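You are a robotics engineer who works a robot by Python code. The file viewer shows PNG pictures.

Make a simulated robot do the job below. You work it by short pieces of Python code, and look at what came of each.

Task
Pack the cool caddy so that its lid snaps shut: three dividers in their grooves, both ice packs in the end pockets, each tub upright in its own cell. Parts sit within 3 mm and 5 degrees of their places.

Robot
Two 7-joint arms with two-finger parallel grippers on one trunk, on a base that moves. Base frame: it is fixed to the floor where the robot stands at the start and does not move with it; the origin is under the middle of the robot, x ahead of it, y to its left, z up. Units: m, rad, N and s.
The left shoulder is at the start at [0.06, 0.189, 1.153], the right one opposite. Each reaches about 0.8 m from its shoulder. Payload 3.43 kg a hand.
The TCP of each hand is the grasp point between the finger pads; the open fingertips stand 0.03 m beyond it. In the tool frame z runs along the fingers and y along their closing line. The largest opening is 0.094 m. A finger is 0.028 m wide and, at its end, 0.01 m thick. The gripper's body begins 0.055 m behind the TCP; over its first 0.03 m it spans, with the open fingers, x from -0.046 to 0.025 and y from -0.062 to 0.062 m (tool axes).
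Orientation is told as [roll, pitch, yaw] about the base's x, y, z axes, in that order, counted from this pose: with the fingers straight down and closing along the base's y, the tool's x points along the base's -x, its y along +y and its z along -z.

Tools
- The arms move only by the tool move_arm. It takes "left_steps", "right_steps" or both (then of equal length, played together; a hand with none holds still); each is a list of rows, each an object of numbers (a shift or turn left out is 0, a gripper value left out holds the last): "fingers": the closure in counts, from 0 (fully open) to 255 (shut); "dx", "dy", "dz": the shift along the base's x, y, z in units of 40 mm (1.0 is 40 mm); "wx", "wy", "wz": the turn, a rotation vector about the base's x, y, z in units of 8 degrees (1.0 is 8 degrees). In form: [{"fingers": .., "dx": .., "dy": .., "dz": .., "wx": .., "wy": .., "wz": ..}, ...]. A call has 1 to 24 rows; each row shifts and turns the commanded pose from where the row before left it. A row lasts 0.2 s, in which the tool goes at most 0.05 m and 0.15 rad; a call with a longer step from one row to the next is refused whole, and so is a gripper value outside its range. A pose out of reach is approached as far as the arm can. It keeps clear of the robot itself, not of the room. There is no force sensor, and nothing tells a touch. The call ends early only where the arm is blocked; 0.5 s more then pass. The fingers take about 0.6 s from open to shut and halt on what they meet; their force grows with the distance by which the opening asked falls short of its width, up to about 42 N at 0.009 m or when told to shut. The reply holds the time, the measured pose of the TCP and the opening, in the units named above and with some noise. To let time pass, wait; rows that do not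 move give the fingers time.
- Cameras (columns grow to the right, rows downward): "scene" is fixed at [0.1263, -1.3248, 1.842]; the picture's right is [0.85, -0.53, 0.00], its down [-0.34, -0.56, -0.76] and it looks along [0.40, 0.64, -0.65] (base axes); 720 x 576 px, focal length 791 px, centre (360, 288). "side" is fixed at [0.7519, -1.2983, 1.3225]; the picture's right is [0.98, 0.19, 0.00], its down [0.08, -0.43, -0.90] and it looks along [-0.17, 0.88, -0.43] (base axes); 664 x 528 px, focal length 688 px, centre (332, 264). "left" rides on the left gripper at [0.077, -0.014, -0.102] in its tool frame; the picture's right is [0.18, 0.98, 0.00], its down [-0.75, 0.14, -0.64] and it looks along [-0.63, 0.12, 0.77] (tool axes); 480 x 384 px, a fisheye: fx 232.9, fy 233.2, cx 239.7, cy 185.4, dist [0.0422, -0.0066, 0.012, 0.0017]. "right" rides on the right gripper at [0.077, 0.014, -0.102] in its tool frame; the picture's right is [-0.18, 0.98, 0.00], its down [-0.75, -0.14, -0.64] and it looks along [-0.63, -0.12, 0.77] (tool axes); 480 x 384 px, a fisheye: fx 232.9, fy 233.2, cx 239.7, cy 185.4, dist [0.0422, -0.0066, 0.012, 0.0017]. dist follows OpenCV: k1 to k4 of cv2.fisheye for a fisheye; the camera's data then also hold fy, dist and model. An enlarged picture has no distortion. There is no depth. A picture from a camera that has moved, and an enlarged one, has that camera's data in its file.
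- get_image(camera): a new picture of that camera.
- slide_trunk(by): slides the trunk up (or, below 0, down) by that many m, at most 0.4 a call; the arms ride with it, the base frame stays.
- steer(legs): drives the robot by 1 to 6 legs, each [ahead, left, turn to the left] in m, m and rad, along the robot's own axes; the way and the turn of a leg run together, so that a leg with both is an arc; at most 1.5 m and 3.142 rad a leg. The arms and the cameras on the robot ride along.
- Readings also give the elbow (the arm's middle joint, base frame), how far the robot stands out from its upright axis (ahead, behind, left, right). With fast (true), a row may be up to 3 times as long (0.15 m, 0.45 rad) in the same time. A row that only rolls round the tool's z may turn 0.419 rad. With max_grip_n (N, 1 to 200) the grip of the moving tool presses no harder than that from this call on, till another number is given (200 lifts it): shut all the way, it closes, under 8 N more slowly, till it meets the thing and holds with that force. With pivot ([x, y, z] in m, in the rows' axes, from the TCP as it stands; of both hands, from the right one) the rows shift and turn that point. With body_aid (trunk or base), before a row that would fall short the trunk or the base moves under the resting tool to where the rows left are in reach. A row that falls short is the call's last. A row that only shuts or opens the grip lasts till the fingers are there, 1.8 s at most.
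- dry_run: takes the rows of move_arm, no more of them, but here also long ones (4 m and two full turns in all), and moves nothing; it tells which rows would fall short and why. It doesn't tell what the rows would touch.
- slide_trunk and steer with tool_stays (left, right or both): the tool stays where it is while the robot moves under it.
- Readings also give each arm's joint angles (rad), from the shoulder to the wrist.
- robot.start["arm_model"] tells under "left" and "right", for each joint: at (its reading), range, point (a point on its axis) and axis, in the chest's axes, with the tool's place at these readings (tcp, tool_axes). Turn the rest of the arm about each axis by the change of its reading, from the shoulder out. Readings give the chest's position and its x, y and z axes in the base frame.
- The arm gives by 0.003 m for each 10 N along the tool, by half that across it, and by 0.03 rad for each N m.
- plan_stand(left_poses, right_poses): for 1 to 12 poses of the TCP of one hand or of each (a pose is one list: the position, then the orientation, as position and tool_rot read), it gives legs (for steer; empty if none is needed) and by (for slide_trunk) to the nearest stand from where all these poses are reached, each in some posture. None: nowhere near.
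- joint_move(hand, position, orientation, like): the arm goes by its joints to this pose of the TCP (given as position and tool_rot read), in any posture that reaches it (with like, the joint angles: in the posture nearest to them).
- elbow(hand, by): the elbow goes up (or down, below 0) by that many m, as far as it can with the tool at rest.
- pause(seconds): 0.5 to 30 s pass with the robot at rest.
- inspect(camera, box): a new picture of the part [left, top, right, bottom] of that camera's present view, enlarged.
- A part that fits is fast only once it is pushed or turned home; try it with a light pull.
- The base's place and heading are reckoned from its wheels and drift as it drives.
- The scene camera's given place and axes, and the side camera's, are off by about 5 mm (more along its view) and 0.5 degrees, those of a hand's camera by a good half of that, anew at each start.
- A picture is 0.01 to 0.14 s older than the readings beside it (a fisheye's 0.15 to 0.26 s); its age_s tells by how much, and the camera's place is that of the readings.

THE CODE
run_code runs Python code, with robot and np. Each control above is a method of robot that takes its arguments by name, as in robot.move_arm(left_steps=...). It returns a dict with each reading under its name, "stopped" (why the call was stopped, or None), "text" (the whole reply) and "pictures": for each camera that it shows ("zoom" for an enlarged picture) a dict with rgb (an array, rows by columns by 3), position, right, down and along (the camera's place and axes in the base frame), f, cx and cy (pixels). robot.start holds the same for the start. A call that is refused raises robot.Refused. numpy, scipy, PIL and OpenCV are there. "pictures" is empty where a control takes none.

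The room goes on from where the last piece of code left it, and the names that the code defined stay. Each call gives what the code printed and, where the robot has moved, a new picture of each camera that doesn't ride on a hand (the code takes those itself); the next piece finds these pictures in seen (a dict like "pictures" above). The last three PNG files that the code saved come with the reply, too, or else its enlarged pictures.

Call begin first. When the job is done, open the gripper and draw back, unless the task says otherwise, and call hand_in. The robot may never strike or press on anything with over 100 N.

Request:
begin()

```text
The code runs in /workdir/runs/start0.
time: 0.0
left_position: [0.2959, 0.3033, 1.0937]
left_tool_rot: [0.0, -0.002, 0.0]
left_gripper_width: 0.094
left_joint angles: [0.456, 0.038, 0.007, 2.321, 0.003, 0.773, -0.461]
left_elbow: [0.1034, 0.2102, 1.4691]
right_position: [0.2404, -0.4991, 1.0501]
right_tool_rot: [-0.001, 0.001, -0.001]
right_gripper_width: 0.094
right_joint angles: [1.045, 0.26, 0.237, 1.892, 0.0, 0.754, -1.045]
right_elbow: [0.1331, -0.319, 1.4285]
trunk travel left (down, up): [-0.725, 0.265]
robot x, y, heading: [0.0022, -0.0005, 0.0]
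stands out: [0.349, 0.23, 0.365, 0.561]
chest position: [0.0005, -0.0014, 1.1529]
chest axes: [[1.0, 0.0, -0.0005], [0.0, 1.0, 0.0006], [0.0005, -0.0006, 1.0]]
at 0 s; pictures: scene, side
```

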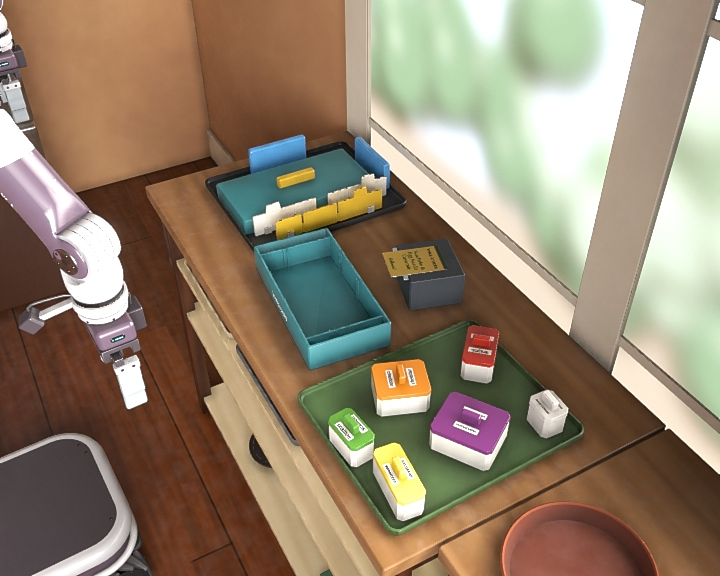

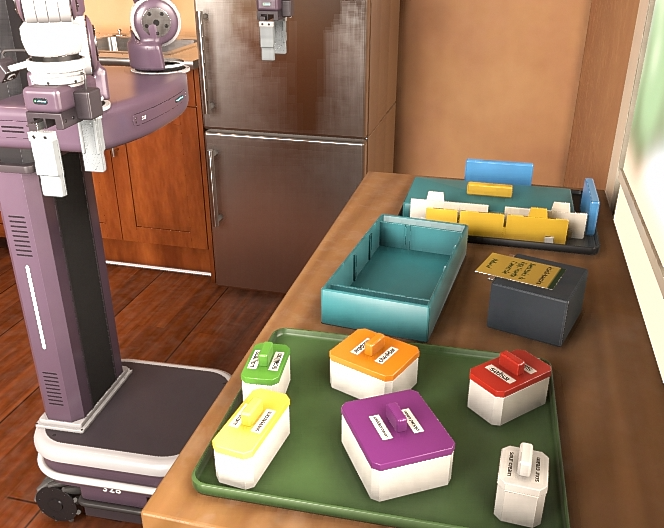

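```python
import json
print({k:(v if k not in('pictures','arm_model','text') else '...') for k,v in robot.start.items()})
print(robot.start['arm_model'])
from PIL import Image
def save(p,name):
    Image.fromarray(np.asarray(p['rgb']).astype(np.uint8)).save(name)
r=robot.inspect(camera='scene',box=[370,225,480,313]); save(r['pictures']['zoom'],'a.png'); print({k:v for k,v in r['pictures']['zoom'].items() if k!='rgb'}, r['pictures']['zoom']['rgb'].shape)
r=robot.inspect(camera='scene',box=[200,110,420,286]); save(r['pictures']['zoom'],'b.png')
r=robot.inspect(camera='scene',box=[230,215,430,375]); save(r['pictures']['zoom'],'c.png')
```

```text
{'stopped': None, 'text': '...', 'time': 0.0, 'left_position': [0.2959, 0.3033, 1.0937], 'left_tool_rot': [0.0, -0.002, 0.0], 'left_gripper_width': 0.094, 'left_joint angles': [0.456, 0.038, 0.007, 2.321, 0.003, 0.773, -0.461], 'left_elbow': [0.1034, 0.2102, 1.4691], 'right_position': [0.2404, -0.4991, 1.0501], 'right_tool_rot': [-0.001, 0.001, -0.001], 'right_gripper_width': 0.094, 'right_joint angles': [1.045, 0.26, 0.237, 1.892, 0.0, 0.754, -1.045], 'right_elbow': [0.1331, -0.319, 1.4285], 'trunk travel left (down, up)': [-0.725, 0.265], 'robot x, y, heading': [0.0022, -0.0005, 0.0], 'stands out': [0.349, 0.23, 0.365, 0.561], 'chest position': [0.0005, -0.0014, 1.1529], 'chest axes': [[1.0, 0.0, -0.0005], [0.0, 1.0, 0.0006], [0.0005, -0.0006, 1.0]], 'pictures': '...', 'arm_model': '...'}
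{'left': {'at': [0.45571, 0.03927, 0.0075, 2.32129, 0.00297, 0.77248, -0.46007], 'range': [[-2.25147, 2.25147], [-0.31416, 2.70526], [-0.45379, 1.65806], [0.03491, 2.56563], [-2.86234, 2.86234], [-2.00713, 0.95993], [-3.00197, 3.00197]], 'point': [[0.0595, 0.1894, -0.0997], [0.0594, 0.1895, 0.0003], [0.0649, 0.1923, 0.159], [0.1026, 0.2109, 0.3159], [0.1792, 0.2485, 0.2783], [0.2947, 0.3049, 0.1467], [0.2948, 0.3048, 0.0767]], 'axis': [[-0.0005, 0.0006, 1.0], [-0.4402, 0.8979, -0.0007], [-0.4402, 0.8979, -0.0007], [-0.4402, 0.8979, -0.0007], [-0.6277, -0.3071, 0.7153], [-0.4421, 0.897, -0.0028], [-0.0024, 0.002, 1.0]], 'slides': [False, False, False, False, False, False, False], 'tcp': [0.2951, 0.3045, -0.0583], 'tool_axes': [[-1.0, 0.0021, -0.0024], [0.0021, 1.0, -0.002], [0.0024, -0.002, -1.0]]}, 'right': {'at': [1.0451, 0.25988, 0.23736, 1.89106, -0.00017, 0.75311, -1.0451], 'range': [[-2.25147, 2.25147], [-0.31416, 2.70526], [-0.45379, 1.65806], [0.03491, 2.56563], [-2.86234, 2.86234], [-2.00713, 0.95993], [-3.00197, 3.00197]], 'point': [[0.0595, -0.1882, -0.0995], [0.0594, -0.1882, 0.0005], [0.0798, -0.2233, 0.154], [0.133, -0.3151, 0.2771], [0.1755, -0.3882, 0.2377], [0.2387, -0.4971, 0.1037], [0.2387, -0.4972, 0.0337]], 'axis': [[0.0005, -0.0006, -1.0], [0.865, 0.5019, 0.0002], [0.865, 0.5019, 0.0002], [0.865, 0.5019, 0.0002], [0.3437, -0.5921, -0.7289], [0.8649, 0.5019, 0.0001], [0.0005, -0.0007, -1.0]], 'slides': [False, False, False, False, False, False, False], 'tcp': [0.2388, -0.4973, -0.1013], 'tool_axes': [[-1.0, -0.0001, -0.0005], [-0.0001, 1.0, -0.0007], [0.0005, -0.0007, -1.0]]}}
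{'position': array([ 0.1263, -1.3248,  1.842 ]), 'right': array([ 0.8506, -0.5258,  0.    ]), 'down': array([-0.3438, -0.5562, -0.7566]), 'along': array([ 0.3978,  0.6435, -0.6539]), 'f': 5179.2, 'cx': -65.5, 'cy': 412.4, 'age_s': 0.025} (576, 720, 3)
at 0 s; pictures: a.png, b.png, c.png
```

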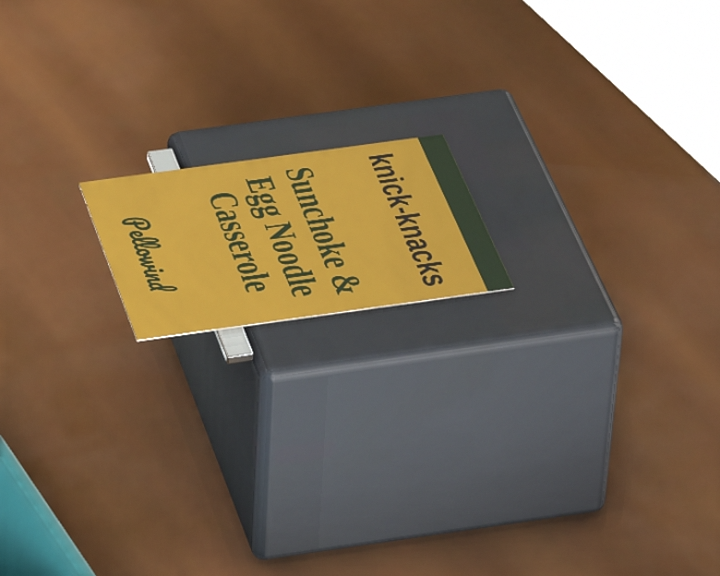

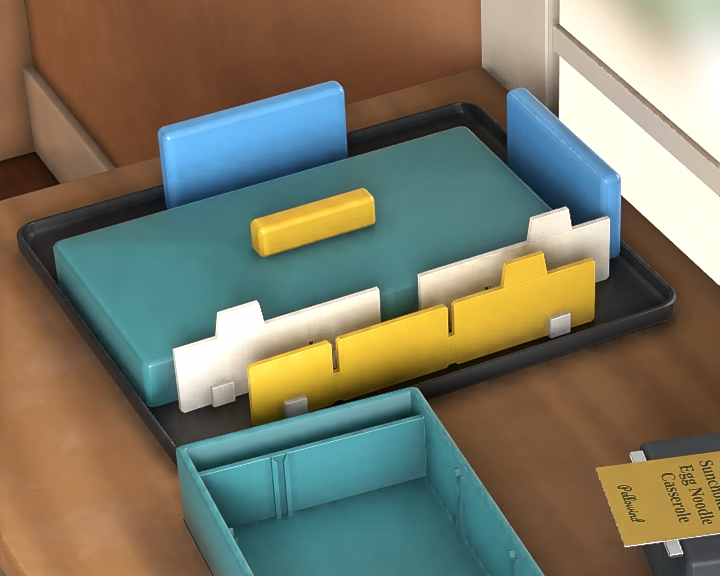

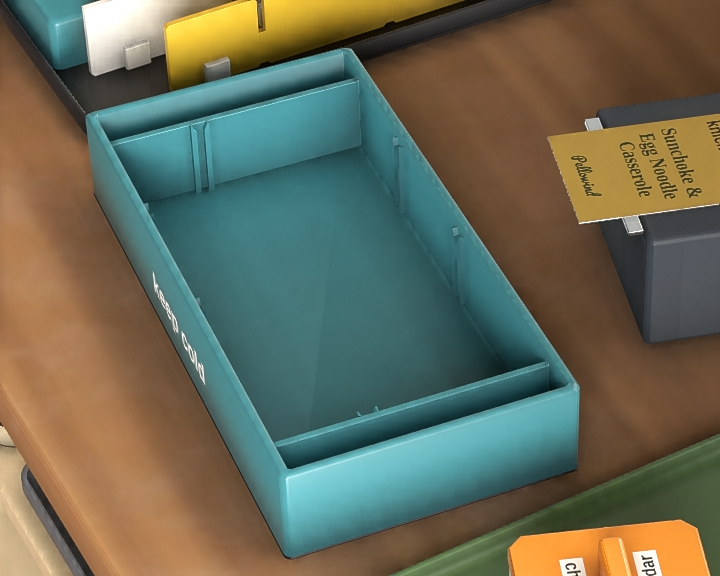

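```python
r=robot.inspect(camera='side',box=[390,140,610,315]); save(r['pictures']['zoom'],'a.png')
r=robot.inspect(camera='side',box=[300,200,490,351]); save(r['pictures']['zoom'],'b.png')
r=robot.inspect(camera='scene',box=[290,305,590,545]); save(r['pictures']['zoom'],'c.png')
for c in ['scene','side']:
    print({k:v for k,v in robot.start['pictures'][c].items() if k!='rgb'})
```

```text
{'position': array([ 0.1263, -1.3248,  1.842 ]), 'right': array([ 0.8506, -0.5258,  0.    ]), 'down': array([-0.3438, -0.5562, -0.7566]), 'along': array([ 0.3978,  0.6435, -0.6539]), 'f': 791.3, 'cx': 360.0, 'cy': 288.0, 'age_s': 0.025}
{'position': array([ 0.7519, -1.2983,  1.3225]), 'right': array([0.9818, 0.1897, 0.    ]), 'down': array([ 0.0824, -0.4262, -0.9008]), 'along': array([-0.1709,  0.8845, -0.4341]), 'f': 687.6, 'cx': 332.0, 'cy': 264.0, 'age_s': 0.039}
at 0 s; pictures: a.png, b.png, c.png
```

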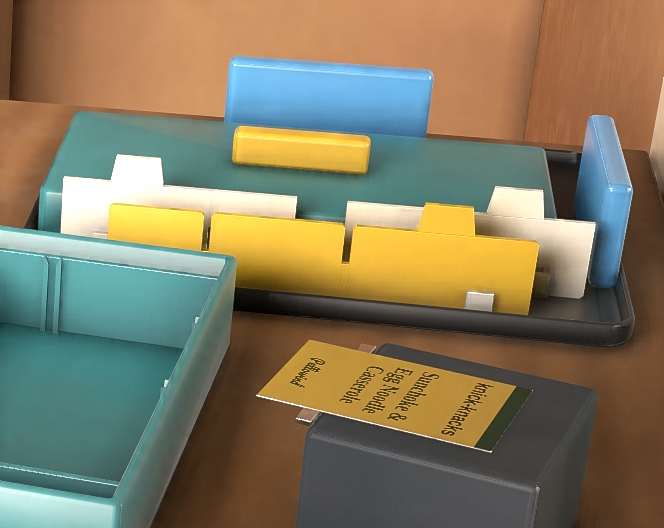

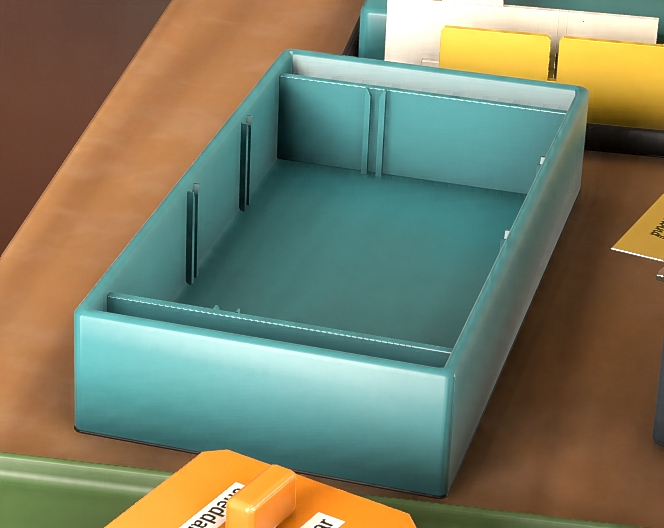

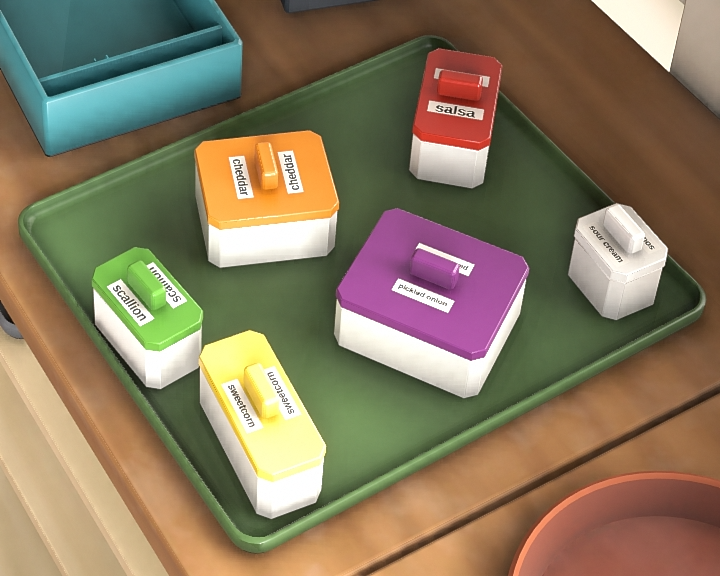

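```python
import cv2
np.set_printoptions(precision=4,suppress=True,linewidth=160)
def ray(p,u,v):
    R=np.array([p['right'],p['down'],p['along']]).T
    if p.get('dist') is not None and 'model' in p and 'fish' in str(p['model']):
        K=np.array([[p['f'],0,p['cx']],[0,p.get('fy',p['f']),p['cy']],[0,0,1]])
        xy=cv2.fisheye.undistortPoints(np.array([[[u,v]]],float),K,np.array(p['dist'],float))[0,0]
    else:
        xy=[(u-p['cx'])/p['f'],(v-p['cy'])/p.get('fy',p['f'])]
    d=R@np.array([xy[0],xy[1],1.0]); return np.array(p['position'],float),d/np.linalg.norm(d)
def tri(*obs):
    A=np.zeros((3,3));b=np.zeros(3);rs=[]
    for p,u,v in obs:
        o,d=ray(p,u,v);M=np.eye(3)-np.outer(d,d);A+=M;b+=M@o;rs.append((o,M))
    x=np.linalg.solve(A,b);return x,max(np.linalg.norm(M@(x-o)) for o,M in rs)
def onz(p,u,v,z):
    o,d=ray(p,u,v);return o+d*(z-o[2])/d[2]
SC=robot.start['pictures']['scene'];SD=robot.start['pictures']['side']
def zs(box,W,u,v):
    s=W/(box[2]-box[0]); return box[0]+u/s, box[1]+v/s
b1=[230,215,430,375];b2=[300,200,490,351]
for n,a,b in [('FL',(88,115),(290,50)),('FR',(349,48),(589,87)),('NR',(579,385),(452,372)),('NL',(285,473),(75,311)),('bNL',(288,558),(76,430)),('bNR',(577,470),(446,496))]:
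    print(n,*tri((SC,*zs(b1,720,*a)),(SD,*zs(b2,664,*b))))
b1=[200,110,420,286];b2=[390,140,610,315]
for n,a,b in [('ytab',(523,256),(449,204)),('yL',(248,366),(108,205)),('yR',(595,259),(538,241)),('wtab1',(237,305),(138,156)),('w1L',(174,348),(62,177)),('w1R',(379,288),(297,196)),('wtab2',(548,211),(518,188)),('w2L',(418,273),(346,202)),('w2R',(609,217),(596,223)),('ice1L',(160,130),(229,59)),('ice1R',(342,84),(433,71)),('ice2far',(516,90),(601,116)),('ice2near',(611,177),(621,186)),('knobL',(254,224),(235,129)),('knobR',(372,192),(369,137)),('lid far L',(55,243),(77,112)),('lid far R',(465,126),(547,148))]:
    print(n,*tri((SC,*zs(b1,720,*a)),(SD,*zs(b2,664,*b))))
for n,a,b in [('orange',(401,366),(374,339)),('red',(481,338),(514,356)),('purple',(471,414),(397,410)),('white',(551,398),(526,451)),('green',(351,420),(266,348)),('yellow',(399,464),(252,407))]:
    print(n,*tri((SC,*a),(SD,*b)))
print(onz(SC,146,187,0.77),onz(SC,385,575,0.77))
```

```text
FL [ 0.6174 -0.1232  0.852 ] 0.00460432985368902
FR [ 0.773  -0.1496  0.8544] 0.003993638504281997
NR [ 0.7252 -0.4637  0.8584] 0.002433462930514002
NL [ 0.569  -0.4398  0.8576] 0.0023044848663287413
bNL [ 0.5683 -0.4396  0.7994] 0.0035000331790621124
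bNR [ 0.7255 -0.4645  0.8005] 0.0038327637307774384
ytab [ 0.8968 -0.08    0.8706] 0.0029593820345271615
yL [ 0.6932 -0.0694  0.851 ] 0.003039155204536303
yR [ 0.9498 -0.0877  0.8539] 0.0028740609990346964
wtab1 [ 0.708  -0.028   0.8695] 0.0034758857246579584
w1L [ 0.6606 -0.0274  0.852 ] 0.003092349107632805
w1R [ 0.8088 -0.0381  0.8531] 0.003859359361701188
wtab2 [ 0.941  -0.0412  0.8699] 0.002709146170679086
w2L [ 0.84   -0.0356  0.8513] 0.002657083351998177
w2R [ 0.9886 -0.0463  0.8521] 0.0031087967461541884
ice1L [0.7616 0.2001 0.8682] 0.0032330049324711283
ice1R [0.9041 0.1852 0.8712] 0.004483076674388547
ice2far [1.0097 0.1116 0.8694] 0.0036491352115630015
ice2near [ 1.003  -0.0264  0.8697] 0.00338571291108582
knobL [0.7685 0.0665 0.8597] 0.003514771944922524
knobR [0.8555 0.0541 0.8637] 0.0038989090139219308
lid far L [0.6553 0.1548 0.8348] 0.004374571861492739
lid far R [0.9823 0.1395 0.8344] 0.004607585504711229
orange [ 0.6667 -0.5807  0.8744] 0.0015754767981331025
red [ 0.8303 -0.5914  0.872 ] 0.003942975186675678
purple [ 0.707  -0.7205  0.8742] 0.003081201481883145
white [ 0.8339 -0.765   0.8789] 0.0028566296037619157
green [ 0.5401 -0.6293  0.8721] 0.0032457560680314965
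yellow [ 0.5568 -0.7395  0.8713] 0.002197520268537914
[0.5334 0.323  0.77  ] [ 0.4727 -0.8338  0.77  ]
at 0 s; pictures: none, as the robot has not moved
```

```python
for c in ['left','right']:
    r=robot.get_image(camera=c); p=r['pictures'][c]; save(p,c+'.png'); print({k:v for k,v in p.items() if k!='rgb'})
r=robot.inspect(camera='scene',box=[0,176,500,576]); save(r['pictures']['zoom'],'a.png')
for nm,pose in [('ice2',[1.005,0.04,0.86,0,0,1.5]),('ice1',[0.83,0.19,0.86,0,0,-0.1]),('wtab2',[0.94,-0.04,0.86,0,0,-0.07]),('caddy',[0.67,-0.29,0.86,0,0,-0.15]),('white',[0.834,-0.765,0.87,0,0,0])]:
    for h in ['left','right']:
        try:
            r=robot.plan_stand(**{h+'_poses':[pose]}); print(nm,h,r['text'])
        except Exception as e: print(nm,h,e)
```

```text
{'position': array([0.2191, 0.2899, 1.1955]), 'right': array([-0.1829,  0.9832, -0.0007]), 'down': array([0.7529, 0.1405, 0.643 ]), 'along': array([ 0.6322,  0.1171, -0.7658]), 'f': 232.9, 'cx': 239.7, 'cy': 185.4, 'fy': 233.2, 'dist': array([ 0.0422, -0.0066,  0.012 ,  0.0017]), 'model': 'fisheye', 'age_s': 0.226}
{'position': array([ 0.1627, -0.4849,  1.1528]), 'right': array([0.1846, 0.9828, 0.0007]), 'down': array([ 0.7535, -0.142 ,  0.6419]), 'along': array([ 0.631 , -0.1179, -0.7669]), 'f': 232.9, 'cx': 239.7, 'cy': 185.4, 'fy': 233.2, 'dist': array([ 0.0422, -0.0066,  0.012 ,  0.0017]), 'model': 'fisheye', 'age_s': 0.247}
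ice2 left legs: [[0.3, 0.075, 0.0], [0.0, 0.0, -1.571]]
by: -0.1
ice2 right legs: [[0.6, 0.525, 0.0]]
by: 0.0
ice1 left legs: [[0.225, 0.15, 0.0], [0.0, 0.0, -0.524]]
by: 0.0
ice1 right legs: [[0.225, 0.3, 0.0], [0.0, 0.0, 0.524]]
by: 0.0
wtab2 left legs: [[0.3, 0.075, 0.0], [0.0, 0.0, -1.571]]
by: 0.0
wtab2 right legs: [[0.6, 0.525, 0.0]]
by: 0.0
caddy left legs: [[0.225, -0.225, 0.0]]
by: 0.0
caddy right legs: [[0.15, -0.075, 0.0]]
by: 0.0
white left legs: [[0.225, -0.525, 0.0], [0.0, 0.0, -1.571]]
by: 0.0
white right legs: [[0.225, -0.6, 0.0], [0.0, 0.0, 1.571]]
by: -0.1
at 0 s; pictures: scene, side, left.png, right.png, a.png
```

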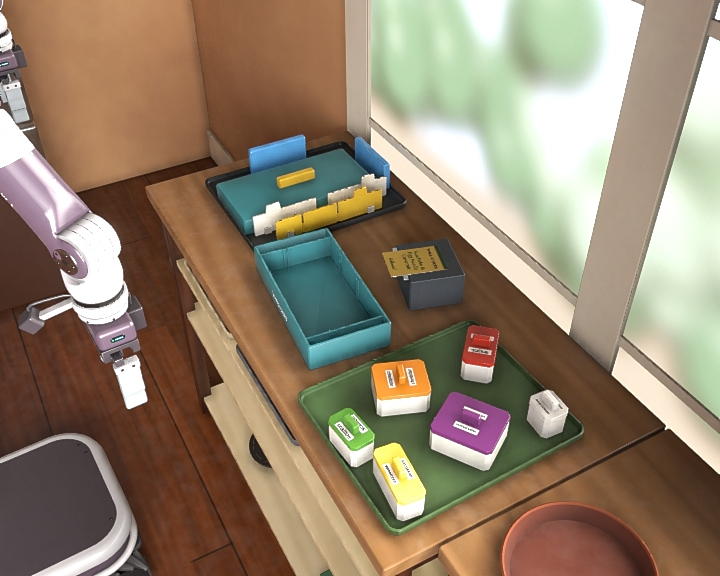

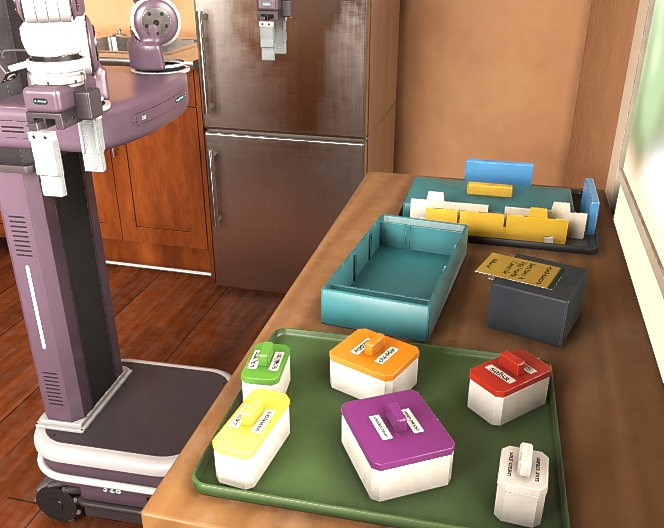

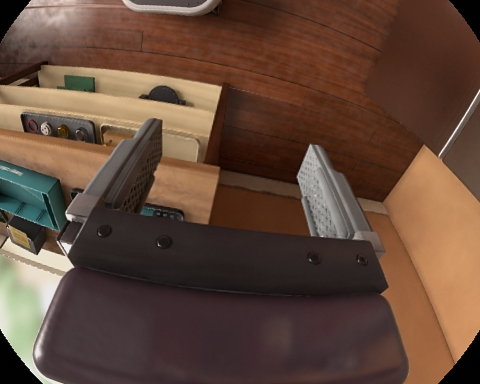

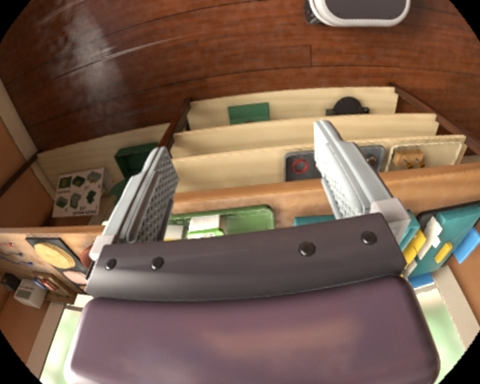

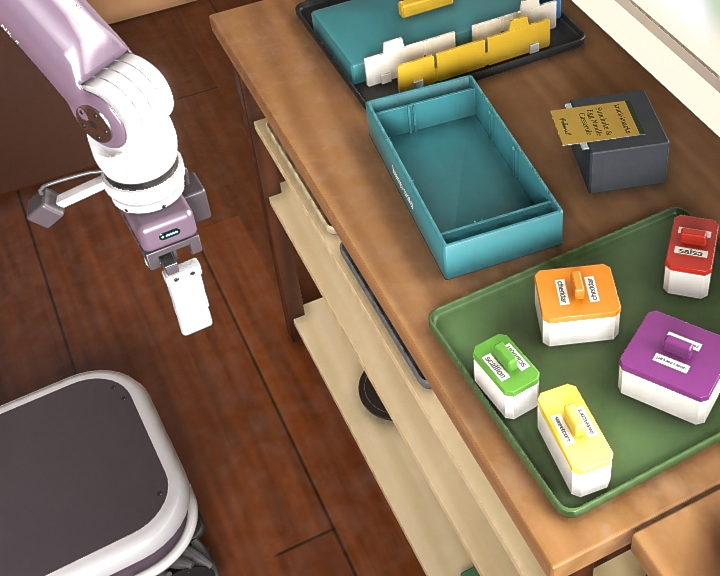

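```python
from scipy.spatial.transform import Rotation as Rot
for z in [0.79,0.8]:
    print(z,[onz(SC,*uv,z) for uv in [(146,187),(385,575),(345,130),(664,428)]],[onz(SD,*uv,z) for uv in [(368,172),(143,517)]])
print('table corner',tri((SC,146,187),(SD,368,172)))
pr=robot.get_image(camera='right')['pictures']['right']; pl=robot.get_image(camera='left')['pictures']['left']
for z in [0.2,0.25,0.3]:
    print(z,'base R',onz(pr,360,27,z),onz(pr,310,8,z),onz(pr,410,5,z),'L',onz(pl,175,14,z),'scene',onz(SC,120,470,z),onz(SC,80,435,z),onz(SC,136,525,z))
print('shelf',tri((SC,206,398),(pl,222,86)),tri((SC,206,398),(pr,396,88)),tri((SC,177,262),(pr,467,137)))
for nm,pose in [('ice2',[1.005,0.04,0.86,0,0,1.5]),('wtab2',[0.94,-0.04,0.86,0,0,-0.07]),('ytab',[0.897,-0.08,0.86,0,0,-0.07])]:
    for yaw in [0,np.pi]:
      for h in ['left','right']:
        q=list(pose); q[5]=(q[5]+yaw+np.pi)%(2*np.pi)-np.pi
        r=robot.plan_stand(**{h+'_poses':[q]}); print(nm,yaw,h,r['text'].replace('\n',' '))
```

```text
0.79 [array([0.5258, 0.2923, 0.79  ]), array([ 0.4662, -0.843 ,  0.79  ]), array([1.0684, 0.2747, 0.79  ]), array([ 1.0127, -0.8666,  0.79  ])] [array([0.5303, 0.3174, 0.79  ]), array([ 0.4664, -0.8284,  0.79  ])]
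0.8 [array([0.522 , 0.2769, 0.8   ]), array([ 0.463 , -0.8476,  0.8   ]), array([1.0595, 0.2595, 0.8   ]), array([ 1.0043, -0.871 ,  0.8   ])] [array([0.5344, 0.2871, 0.8   ]), array([ 0.4718, -0.8372,  0.8   ])]
table corner (array([0.5296, 0.2963, 0.7925]), np.float64(0.005411732267789707))
0.2 base R [ 0.234  -0.0142  0.2   ] [ 0.1519 -0.2166  0.2   ] [0.1356 0.2258 0.2   ] L [0.2312 0.0351 0.2   ] scene [0.2468 0.014  0.2   ] [0.1944 0.1762 0.2   ] [ 0.2271 -0.1579  0.2   ]
0.25 base R [ 0.2303 -0.0389  0.25  ] [ 0.1525 -0.2307  0.25  ] [0.1371 0.1885 0.25  ] L [0.2306 0.0479 0.25  ] scene [ 0.2431 -0.0268  0.25  ] [0.1923 0.1305 0.25  ] [ 0.224  -0.1934  0.25  ]
0.3 base R [ 0.2266 -0.0636  0.3   ] [ 0.1531 -0.2447  0.3   ] [0.1385 0.1512 0.3   ] L [0.23   0.0607 0.3   ] scene [ 0.2394 -0.0675  0.3   ] [0.1903 0.0848 0.3   ] [ 0.2209 -0.2289  0.3   ]
shelf (array([0.5602, 0.2623, 0.0385]), np.float64(0.004241683175574919)) (array([ 0.5932,  0.3525, -0.0547]), np.float64(0.007218436718037514)) (array([0.5493, 0.2511, 0.5916]), np.float64(0.01194843873665123))
ice2 0 left legs: [[0.3, 0.075, 0.0], [0.0, 0.0, -1.571]] by: -0.1
ice2 0 right legs: [[0.6, 0.525, 0.0]] by: 0.0
ice2 3.141592653589793 left legs: [[0.3, 0.075, 0.0], [0.0, 0.0, -1.571]] by: -0.1
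ice2 3.141592653589793 right legs: [[0.6, 0.525, 0.0]] by: 0.0
wtab2 0 left legs: [[0.3, 0.075, 0.0], [0.0, 0.0, -1.571]] by: 0.0
wtab2 0 right legs: [[0.6, 0.525, 0.0]] by: 0.0
wtab2 3.141592653589793 left legs: [[0.3, 0.15, 0.0], [0.0, 0.0, -1.571]] by: 0.0
wtab2 3.141592653589793 right legs: [[0.6, 0.525, 0.0]] by: 0.0
ytab 0 left legs: [[0.3, 0.075, 0.0], [0.0, 0.0, -1.571]] by: 0.0
ytab 0 right legs: [[0.225, 0.0, 0.0], [0.0, 0.0, 1.047]] by: -0.1
ytab 3.141592653589793 left legs: [[0.3, 0.075, 0.0], [0.0, 0.0, -1.571]] by: 0.0
ytab 3.141592653589793 right legs: [[0.225, -0.075, 0.0], [0.0, 0.0, 1.047]] by: -0.1
at 0 s; pictures: scene, side
```

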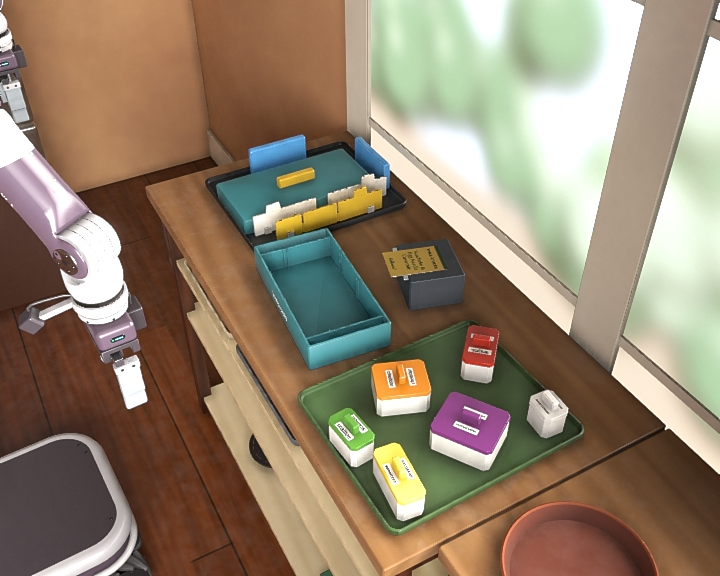

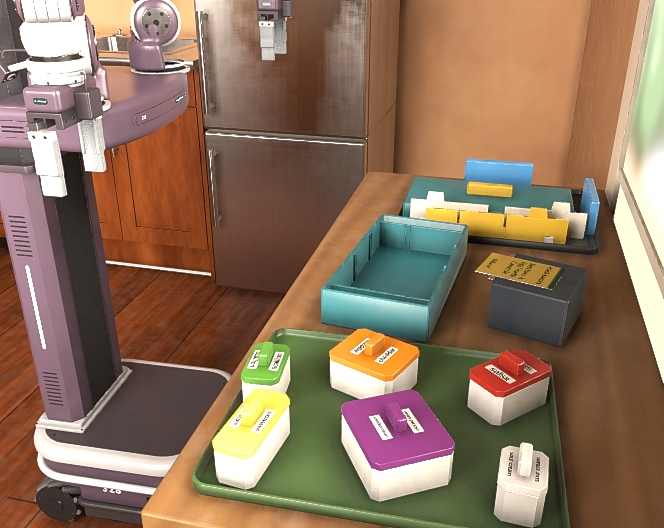

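```python
import time
r=robot.steer(legs=[[0.08,0.06,0],[0,0,-1.625]]); print(r['text'])
r=robot.steer(legs=[[0,0.14,0]]); print(r['text'])
r=robot.get_image(camera='left'); save(r['pictures']['left'],'a.png')
```

```text
time: 5.0
left_position: [0.3661, -0.2523, 1.0943]
left_tool_rot: [0.0, 0.0, -1.628]
left_gripper_width: 0.094
left_joint angles: [0.456, 0.04, 0.009, 2.321, 0.002, 0.771, -0.457]
left_elbow: [0.2857, -0.0561, 1.4693]
right_position: [-0.4319, -0.1502, 1.0508]
right_tool_rot: [0.001, 0.0, -1.626]
right_gripper_width: 0.094
right_joint angles: [1.045, 0.26, 0.237, 1.89, 0.0, 0.754, -1.047]
right_elbow: [-0.2398, -0.0552, 1.4295]
trunk travel left (down, up): [-0.725, 0.265]
robot x, y, heading: [0.0745, 0.0564, -1.625]
stands out: [0.349, 0.259, 0.365, 0.561]
chest position: [0.0786, 0.0597, 1.1535]
chest axes: [[-0.0567, -0.9984, -0.0005], [0.9984, -0.0567, 0.0006], [-0.0007, -0.0004, 1.0]]
time: 6.8
left_position: [0.505, -0.2595, 1.0942]
left_tool_rot: [-0.002, 0.0, -1.628]
left_gripper_width: 0.094
left_joint angles: [0.456, 0.04, 0.009, 2.321, 0.002, 0.771, -0.459]
left_elbow: [0.4224, -0.0621, 1.4687]
right_position: [-0.2931, -0.1595, 1.0529]
right_tool_rot: [0.0, 0.002, -1.626]
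right_gripper_width: 0.094
right_joint angles: [1.045, 0.26, 0.237, 1.89, 0.0, 0.754, -1.045]
right_elbow: [-0.103, -0.0642, 1.429]
trunk travel left (down, up): [-0.725, 0.265]
robot x, y, heading: [0.2184, 0.0531, -1.621]
stands out: [0.349, 0.259, 0.367, 0.559]
chest position: [0.2185, 0.0519, 1.153]
chest axes: [[-0.0565, -0.9984, -0.0005], [0.9984, -0.0565, -0.0005], [0.0005, -0.0006, 1.0]]
at 7 s; pictures: scene, side, a.png
```

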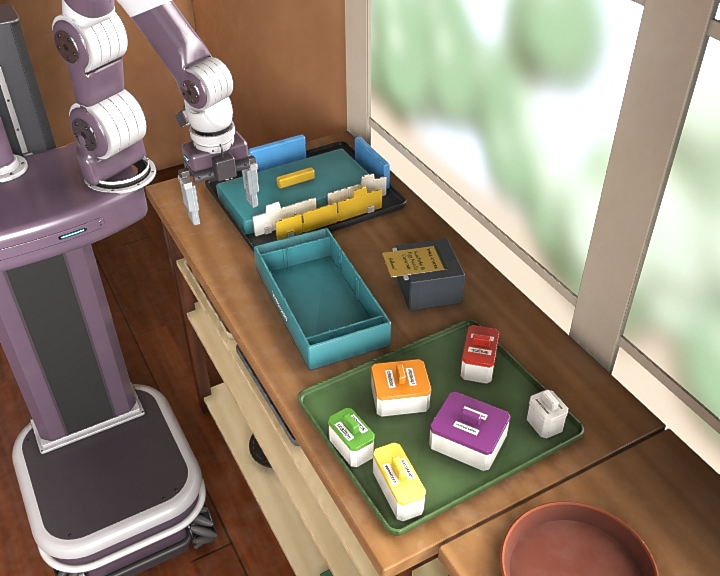

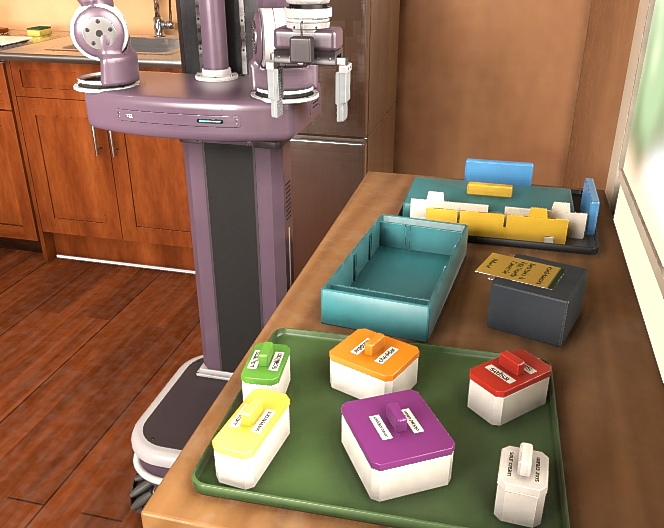

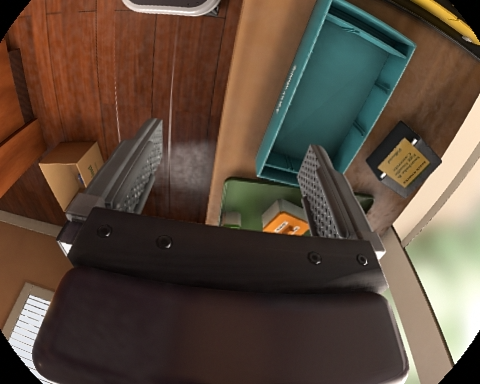

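```python
r=robot.inspect(camera='scene',box=[90,350,370,574]); p=r['pictures']['zoom']; save(p,'a.png')
for z in [0.03,0.05,0.08]:
    print(z,'wheel',onz(SC,217,535,z),onz(SD,131,503,z))
for z in [0.04,0.08,0.12,0.16]:
    print(z,'shelf',onz(SC,205,398,z),onz(SC,303,575,z))
print(onz(SC,206,490,0.15),onz(SC,201,470,0.25))
r=robot.inspect(camera='left',box=[140,0,300,128]); p=r['pictures']['zoom']; save(p,'b.png');print({k:v for k,v in p.items() if k!='rgb'},p['rgb'].shape)
```

```text
0.03 wheel [ 0.4047 -0.1748  0.03  ] [ 0.0094 -0.1205  0.03  ]
0.05 wheel [ 0.4017 -0.1875  0.05  ] [ 0.0209 -0.1387  0.05  ]
0.08 wheel [ 0.397  -0.2065  0.08  ] [ 0.0381 -0.166   0.08  ]
0.04 shelf [0.5617 0.2638 0.04  ] [ 0.5375 -0.3937  0.04  ]
0.08 shelf [0.552  0.2285 0.08  ] [ 0.5284 -0.4144  0.08  ]
0.12 shelf [0.5423 0.1933 0.12  ] [ 0.5192 -0.4351  0.12  ]
0.16 shelf [0.5327 0.158  0.16  ] [ 0.5101 -0.4557  0.16  ]
[ 0.4149 -0.1186  0.15  ] [ 0.4105 -0.1303  0.25  ]
{'position': array([ 0.4946, -0.1829,  1.1953]), 'right': array([ 0.9921,  0.1254, -0.0034]), 'down': array([ 0.0983, -0.76  ,  0.6424]), 'along': array([ 0.0779, -0.6376, -0.7664]), 'f': 537.9, 'cx': 303.9, 'cy': 589.9, 'age_s': 0.236} (480, 480, 3)
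at 7 s; pictures: a.png, b.png
```

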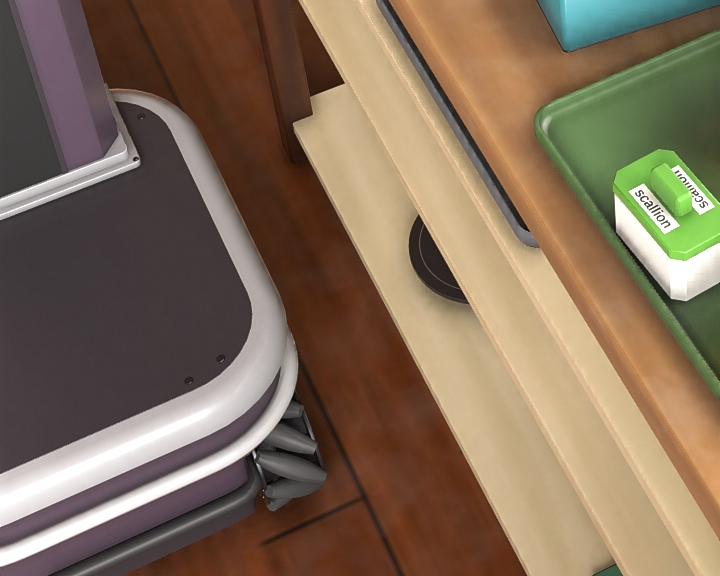

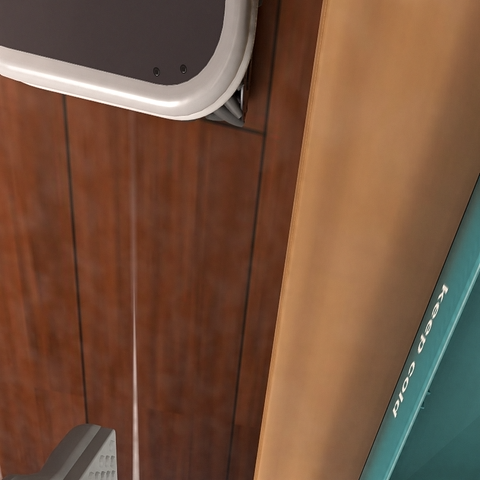

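```python
r=robot.steer(legs=[[0,0.07,0]]); print(r['stopped'])
r=robot.slide_trunk(by=0.06); print(r['text'])
LAST=r
R0=np.diag([-1.,1.,-1.])
def rpy2R(rpy): return Rot.from_euler('xyz',rpy).as_matrix()@R0
def R2rpy(R): return Rot.from_matrix(R@R0).as_euler('xyz')
AM=robot.start['arm_model']['left']
def fk_chest(q):
    R=np.eye(3);t=np.zeros(3)
    for i in range(7):
        a=np.array(AM['axis'][i]);a=a/np.linalg.norm(a);p=np.array(AM['point'][i])
        Ri=Rot.from_rotvec(a*(q[i]-AM['at'][i])).as_matrix()
        t=t+R@(p-Ri@p);R=R@Ri
    return R@np.array(AM['tcp'])+t, R@np.array(AM['tool_axes']).T
def fk(r):
    p,R=fk_chest(r['left_joint angles']);C=np.array(r['chest axes']).T
    return C@p+np.array(r['chest position']),C@R
print(fk(r)[0],R2rpy(fk(r)[1]))
def rows_to(p0,Ra,p1,Rb,step=0.03,rstep=0.12,nmin=1):
    d=np.array(p1)-p0; w=Rot.from_matrix(Rb@Ra.T).as_rotvec()
    n=int(max(nmin,np.ceil(np.linalg.norm(d)/step),np.ceil(np.linalg.norm(w)/rstep)))
    d=d/n/0.04; w=w/n/np.radians(8)
    return [dict(dx=float(d[0]),dy=float(d[1]),dz=float(d[2]),wx=float(w[0]),wy=float(w[1]),wz=float(w[2])) for _ in range(n)]
def cur(r=None):
    r=r or LAST; return np.array(r['left_position']),rpy2R(r['left_tool_rot'])
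def dry(p,rpy):
    p0,Ra=cur(); rows=rows_to(p0,Ra,p,rpy2R(rpy),step=0.06,rstep=0.2)
    return robot.dry_run(left_steps=rows)['text']
for p,rpy in [([1.006,0.043,0.88],[0,0,-1.62]),([1.006,0.043,0.96],[0,0,-1.62]),([0.833,0.193,0.88],[0,0,-0.1]),([0.94,-0.04,0.89],[0,0,-0.07]),([0.649,-0.44,0.88],[0,0,-0.15]),([0.649,-0.3,0.88],[0,0,-1.72])]:
    print(p,dry(p,rpy))
```

```text
None
time: 9.5
left_position: [0.5761, -0.2646, 1.155]
left_tool_rot: [0.001, 0.0, -1.627]
left_gripper_width: 0.094
left_joint angles: [0.456, 0.045, 0.0, 2.325, 0.002, 0.77, -0.459]
left_elbow: [0.4968, -0.066, 1.5283]
right_position: [-0.2225, -0.1634, 1.1102]
right_tool_rot: [0.001, 0.0, -1.627]
right_gripper_width: 0.094
right_joint angles: [1.047, 0.251, 0.253, 1.881, 0.0, 0.757, -1.047]
right_elbow: [-0.0357, -0.0641, 1.4876]
trunk travel left (down, up): [-0.785, 0.205]
robot x, y, heading: [0.289, 0.051, -1.624]
stands out: [0.35, 0.259, 0.365, 0.561]
chest position: [0.2891, 0.0474, 1.2128]
chest axes: [[-0.0561, -0.9984, -0.0008], [0.9984, -0.0561, 0.0006], [-0.0007, -0.0007, 1.0]]
[ 0.577  -0.2646  1.1541] [-0.0005 -0.0018 -1.6284]
[1.006, 0.043, 0.88] every row is in reach
[1.006, 0.043, 0.96] every row is in reach
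[0.833, 0.193, 0.88] every row is in reach
[0.94, -0.04, 0.89] every row is in reach
[0.649, -0.44, 0.88] every row is in reach
[0.649, -0.3, 0.88] every row is in reach
at 10 s; pictures: scene, side
```

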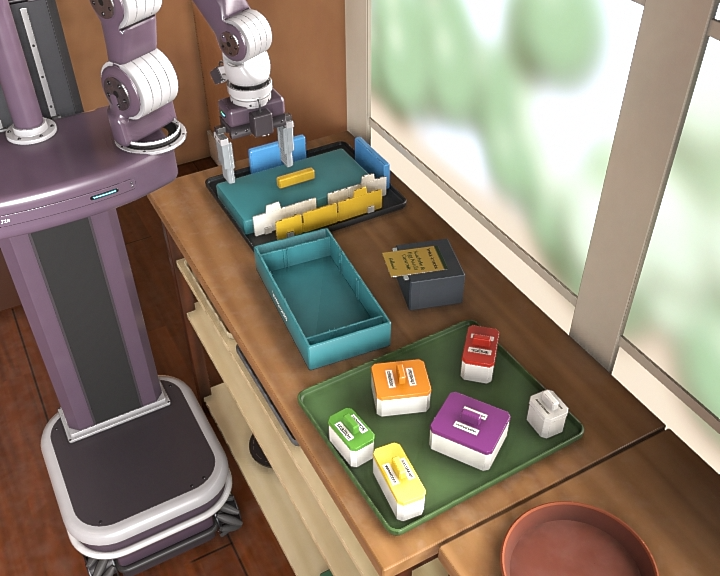

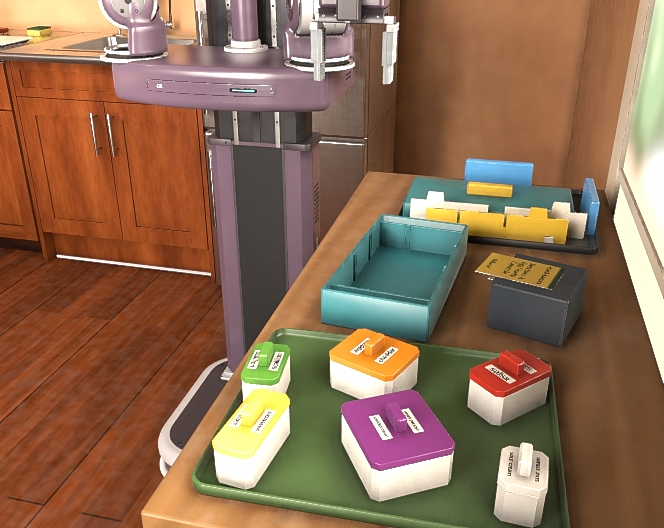

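```python
def read(n=6):
    P=[];Q=[];W=[]
    for i in range(n):
        r=robot.get_image(camera='left')
        p=r['pictures']['left']
        if i==0 and 'left_position' not in r: print(list(r.keys()))
        P.append(p['position']);Q.append(np.r_[p['right'],p['down'],p['along']])
    return np.array(P),np.array(Q)
t=time.time();P,Q=read(6);print(P,Q.std(0),time.time()-t)
r=robot.get_image(camera='left');print(r['text'],list(r.keys()))
rs=[robot.pause(seconds=0.5) for i in range(8)]
A=np.array([np.r_[r['left_position'],r['left_tool_rot']] for r in rs]);print(A.mean(0),A.std(0))
B=np.array([np.r_[fk(r)[0],R2rpy(fk(r)[1])] for r in rs]);print(B.mean(0),B.std(0))
CMD=[A.mean(0)[:3],rpy2R(A.mean(0)[3:])]
def go(p=None,rpy=None,R=None,step=0.03,rstep=0.12,fingers=None,nmin=1,**kw):
    global LAST
    p=CMD[0] if p is None else np.array(p,float)
    if R is None: R=CMD[1] if rpy is None else rpy2R(rpy)
    rows=rows_to(CMD[0],CMD[1],p,R,step,rstep,nmin)
    if fingers is not None:
        for x in rows: x['fingers']=fingers
    for i in range(0,len(rows),24):
        r=robot.move_arm(left_steps=rows[i:i+24],**kw); LAST=r
        if r['stopped']:
            print('STOPPED',r['text']); CMD[0],CMD[1]=cur(r); raise RuntimeError('stopped')
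    CMD[0]=p.copy();CMD[1]=R.copy()
    e=np.array(r['left_position'])-p; w=Rot.from_matrix(rpy2R(r['left_tool_rot'])@R.T).as_rotvec()
    print('at',p,R2rpy(R),'err mm',(e*1000).round(1),'mrad',(w*1000).round(0),'w',r['left_gripper_width'])
    return r
r=go([0.67,-0.33,1.0],[0,0,-1.72]); print(r['text'], list(r['pictures'].keys()))
r=robot.get_image(camera='left'); save(r['pictures']['left'],'a.png')
r=robot.inspect(camera='left',box=[100,0,380,224]); save(r['pictures']['zoom'],'b.png')
```

```text
['stopped', 'text', 'taken', 'pictures']
[[ 0.5649 -0.1861  1.2561]
 [ 0.5649 -0.1861  1.2561]
 [ 0.5649 -0.1861  1.2561]
 [ 0.5649 -0.1861  1.2561]
 [ 0.5649 -0.1861  1.2561]
 [ 0.5649 -0.1861  1.2561]] [0. 0. 0. 0. 0. 0. 0. 0. 0.] 7.007709741592407
taken ['stopped', 'text', 'taken', 'pictures']
[ 0.5762 -0.2644  1.1554  0.001   0.     -1.627 ] [0. 0. 0. 0. 0. 0.]
[ 0.577  -0.2641  1.1542 -0.001  -0.0012 -1.6284] [0. 0. 0. 0. 0. 0.]
at [ 0.67 -0.33  1.  ] [ 0.    0.   -1.72] err mm [-0.2  1.1 -0.3] mrad [ 2. -1. -3.] w 0.094
time: 16.1
left_position: [0.6698, -0.3289, 0.9997]
left_tool_rot: [0.001, 0.002, -1.723]
left_gripper_width: 0.094
left_joint angles: [0.627, 0.592, 0.161, 1.969, -0.002, 0.421, -0.723]
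left_elbow: [0.5951, -0.2076, 1.436]
right_position: [-0.2217, -0.163, 1.1108]
right_tool_rot: [-0.001, 0.0, -1.627]
right_gripper_width: 0.094
right_joint angles: [1.045, 0.251, 0.253, 1.881, 0.0, 0.756, -1.045]
right_elbow: [-0.0329, -0.0669, 1.489]
left joints allow a turn about the tool's z of: [2.269, -3.665]
trunk travel left (down, up): [-0.785, 0.205]
robot x, y, heading: [0.289, 0.051, -1.624]
stands out: [0.411, 0.259, 0.466, 0.56]
chest position: [0.2887, 0.0477, 1.2129]
chest axes: [[-0.0561, -0.9984, -0.0009], [0.9984, -0.0561, 0.0001], [-0.0002, -0.0009, 1.0]] []
at 16 s; pictures: scene, side, a.png, b.png
```

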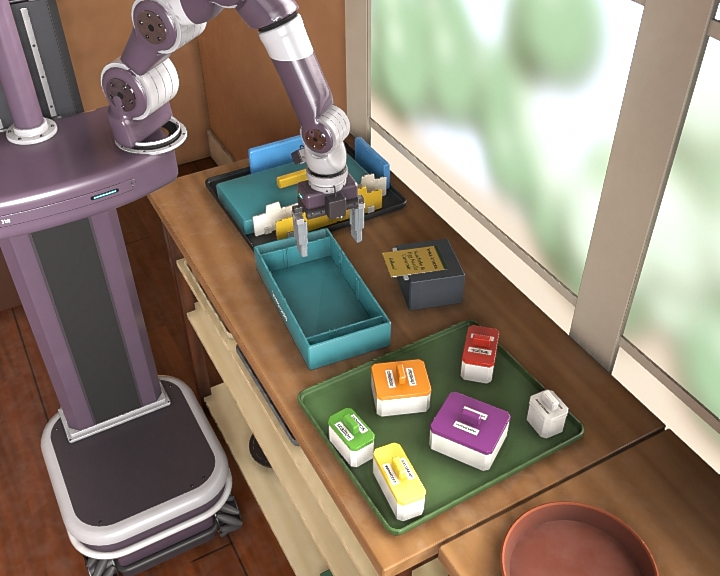

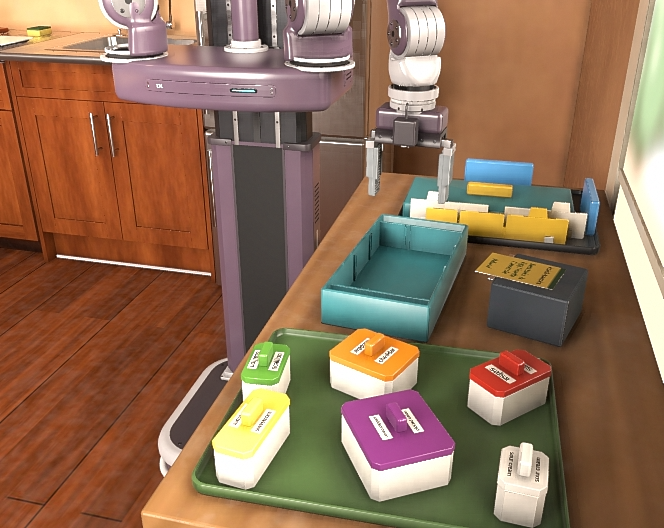

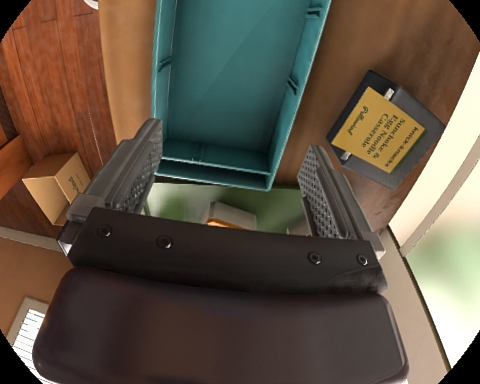

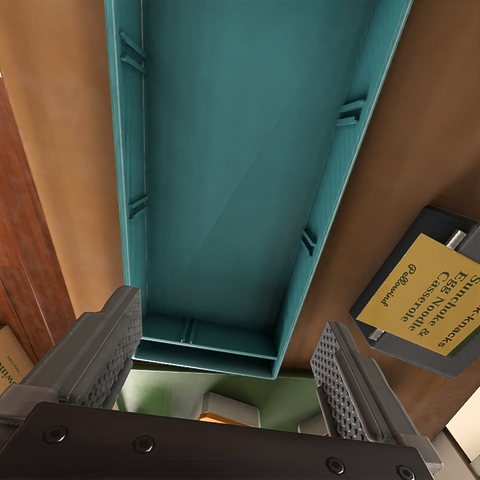

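```python
b1=[370,225,480,313];b2=[390,140,610,315]
cs=[]
for a,b in [((80,184),(308,340)),((442,135),(532,390)),((514,289),(493,450)),((138,341),(256,396))]:
    x,e=tri((SC,*zs(b1,720,*a)),(SD,*zs(b2,664,*b)));cs.append(x);print(x,e)
cs=np.array(cs);CARD=cs.mean(0)
# nominal hand-eye from a picture + reading
p=robot.get_image(camera='left')['pictures']['left']
pt,Rt=cur(); Rc=np.array([p['right'],p['down'],p['along']]).T
print(Rt.T@(p['position']-pt)); print((Rt.T@Rc).T)
HE_t=np.array([0.077,-0.014,-0.102]); 
Rh=Rt.T@Rc; HE_R=Rot.from_matrix(Rh).as_matrix()
KF=np.array([[232.9,0,239.7],[0,233.2,185.4],[0,0,1]]);DF=np.array([0.0422,-0.0066,0.012,0.0017])
def camR(p): return np.array([p['right'],p['down'],p['along']]).T
def proj(p,X):
    X=np.atleast_2d(np.array(X,float)); c=(X-np.array(p['position']))@camR(p)
    if p.get('model')=='fisheye':
        rr=np.hypot(c[:,0],c[:,1]);th=np.arctan2(rr,c[:,2]);d=p['dist']
        td=th*(1+d[0]*th**2+d[1]*th**4+d[2]*th**6+d[3]*th**8);s=td/np.maximum(rr,1e-9)
        return np.c_[p['f']*c[:,0]*s+p['cx'],p['fy']*c[:,1]*s+p['cy']]
    return np.c_[p['f']*c[:,0]/c[:,2]+p['cx'],p.get('fy',p['f'])*c[:,1]/c[:,2]+p['cy']]
def zoom_at(X,cam='left',margin=8,minsz=60,base=None):
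    p=base or robot.get_image(camera=cam)['pictures'][cam]
    uv=proj(p,X);H,W=p['rgb'].shape[:2]
    lo=uv.min(0)-margin;hi=uv.max(0)+margin;c=(lo+hi)/2;s=np.maximum(hi-lo,minsz)
    lo=np.clip(c-s/2,0,[W,H]);hi=np.clip(c+s/2,0,[W,H])
    z=robot.inspect(camera=cam,box=[int(lo[0]),int(lo[1]),int(hi[0]),int(hi[1])])['pictures']['zoom']
    return z,p
def pose_for(target,rpy,uv,dist):
    R=rpy2R(rpy);xy=cv2.fisheye.undistortPoints(np.array([[uv]],float),KF,DF)[0,0]
    d=np.r_[xy,1];d/=np.linalg.norm(d)
    cam=np.array(target)-R@HE_R@d*dist
    return cam-R@HE_t
plan=[([0,0,-1.7],(240,90),0.24),([0,0,-1.7],(330,60),0.27),([0,0,-1.7],(170,60),0.27),([0,0,-2.6],(240,70),0.23),([0,0,-3.1],(240,60),0.25),([0.3,0,-2.2],(240,130),0.24),([-0.3,0,-1.5],(240,70),0.24),([0,0.35,-1.5],(240,90),0.24),([0,-0.35,-1.5],(240,90),0.24),([0,0,-0.8],(240,140),0.27),([0,0,0],(240,90),0.24),([0,-0.4,0],(240,70),0.24),([0.3,0.,0],(240,90),0.24),([-0.3,0.,0],(240,90),0.24),([0,0,0],(230,150),0.3),([0,0,0.8],(240,90),0.24),([0,0,1.5],(240,70),0.24),([0,0,1.5],(240,140),0.28)]
for rpy,uv,d in plan:
    q=pose_for(CARD,rpy,uv,d); print(rpy,q,dry(q,rpy)[:100])
```

```text
[ 0.8102 -0.3037  0.8746] 0.0025676214217527317
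[ 0.9166 -0.3423  0.875 ] 0.002217464750772663
[ 0.8913 -0.4134  0.8757] 0.0028318125954159747
[ 0.7845 -0.3742  0.8745] 0.002489617028172572
[ 0.0776 -0.0136 -0.099 ]
[[ 0.1836  0.983   0.0027]
 [-0.7541  0.1425 -0.6411]
 [-0.6306  0.1156  0.7675]]
[0, 0, -1.7] [ 0.8511 -0.3681  1.003 ] every row is in reach
[0, 0, -1.7] [ 0.7577 -0.4062  1.0231] every row is in reach
[0, 0, -1.7] [ 0.9278 -0.3934  1.0292] left hand would fall short: row 4, 5 (row 4: joint 6 at its end (1 is at the shoulder); short by 0.0
[0, 0, -2.6] [ 0.8272 -0.3791  0.9981] every row is in reach
[0, 0, -3.1] [ 0.8142 -0.3668  1.0196] every row is in reach
[0.3, 0, -2.2] [ 0.8358 -0.3135  0.9815] every row is in reach
[-0.3, 0, -1.5] [ 0.8969 -0.3839  1.0004] left hand would fall short: row 3, 4 (row 3: joint 6 at its end (1 is at the shoulder); short by 0.0
[0, 0.35, -1.5] [ 0.8561 -0.411   0.9919] left hand would fall short: row 3, 4 (row 3: joint 6 at its end (1 is at the shoulder); short by 0.0
[0, -0.35, -1.5] [ 0.8499 -0.3235  0.9985] every row is in reach
[0, 0, -0.8] [ 0.8085 -0.3287  1.0097] every row is in reach
[0, 0, 0] [ 0.8602 -0.3567  1.003 ] every row is in reach
[0, -0.4, 0] [ 0.8253 -0.3531  1.0086] every row is in reach
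[0.3, 0.0, 0] [ 0.8602 -0.3946  0.9977] left hand would fall short: row 7, 8, 9 (row 7: joint 6 at its end (1 is at the shoulder); short by 
[-0.3, 0.0, 0] [ 0.8602 -0.3189  0.9967] every row is in reach
[0, 0, 0] [ 0.7727 -0.36    1.0294] every row is in reach
[0, 0, 0.8] [ 0.8561 -0.3503  1.003 ] every row is in reach
[0, 0, 1.5] [ 0.8474 -0.3294  1.0079] left hand would fall short: row 12, 13, 14, 15, 16 (row 12: joint 7 at its end (1 is at the shoulder
[0, 0, 1.5] [ 0.8571 -0.4144  1.0185] left hand would fall short: row 12, 13, 14, 15, 16 (row 12: joint 7 at its end (1 is at the shoulder
at 16 s; pictures: scene, side
```

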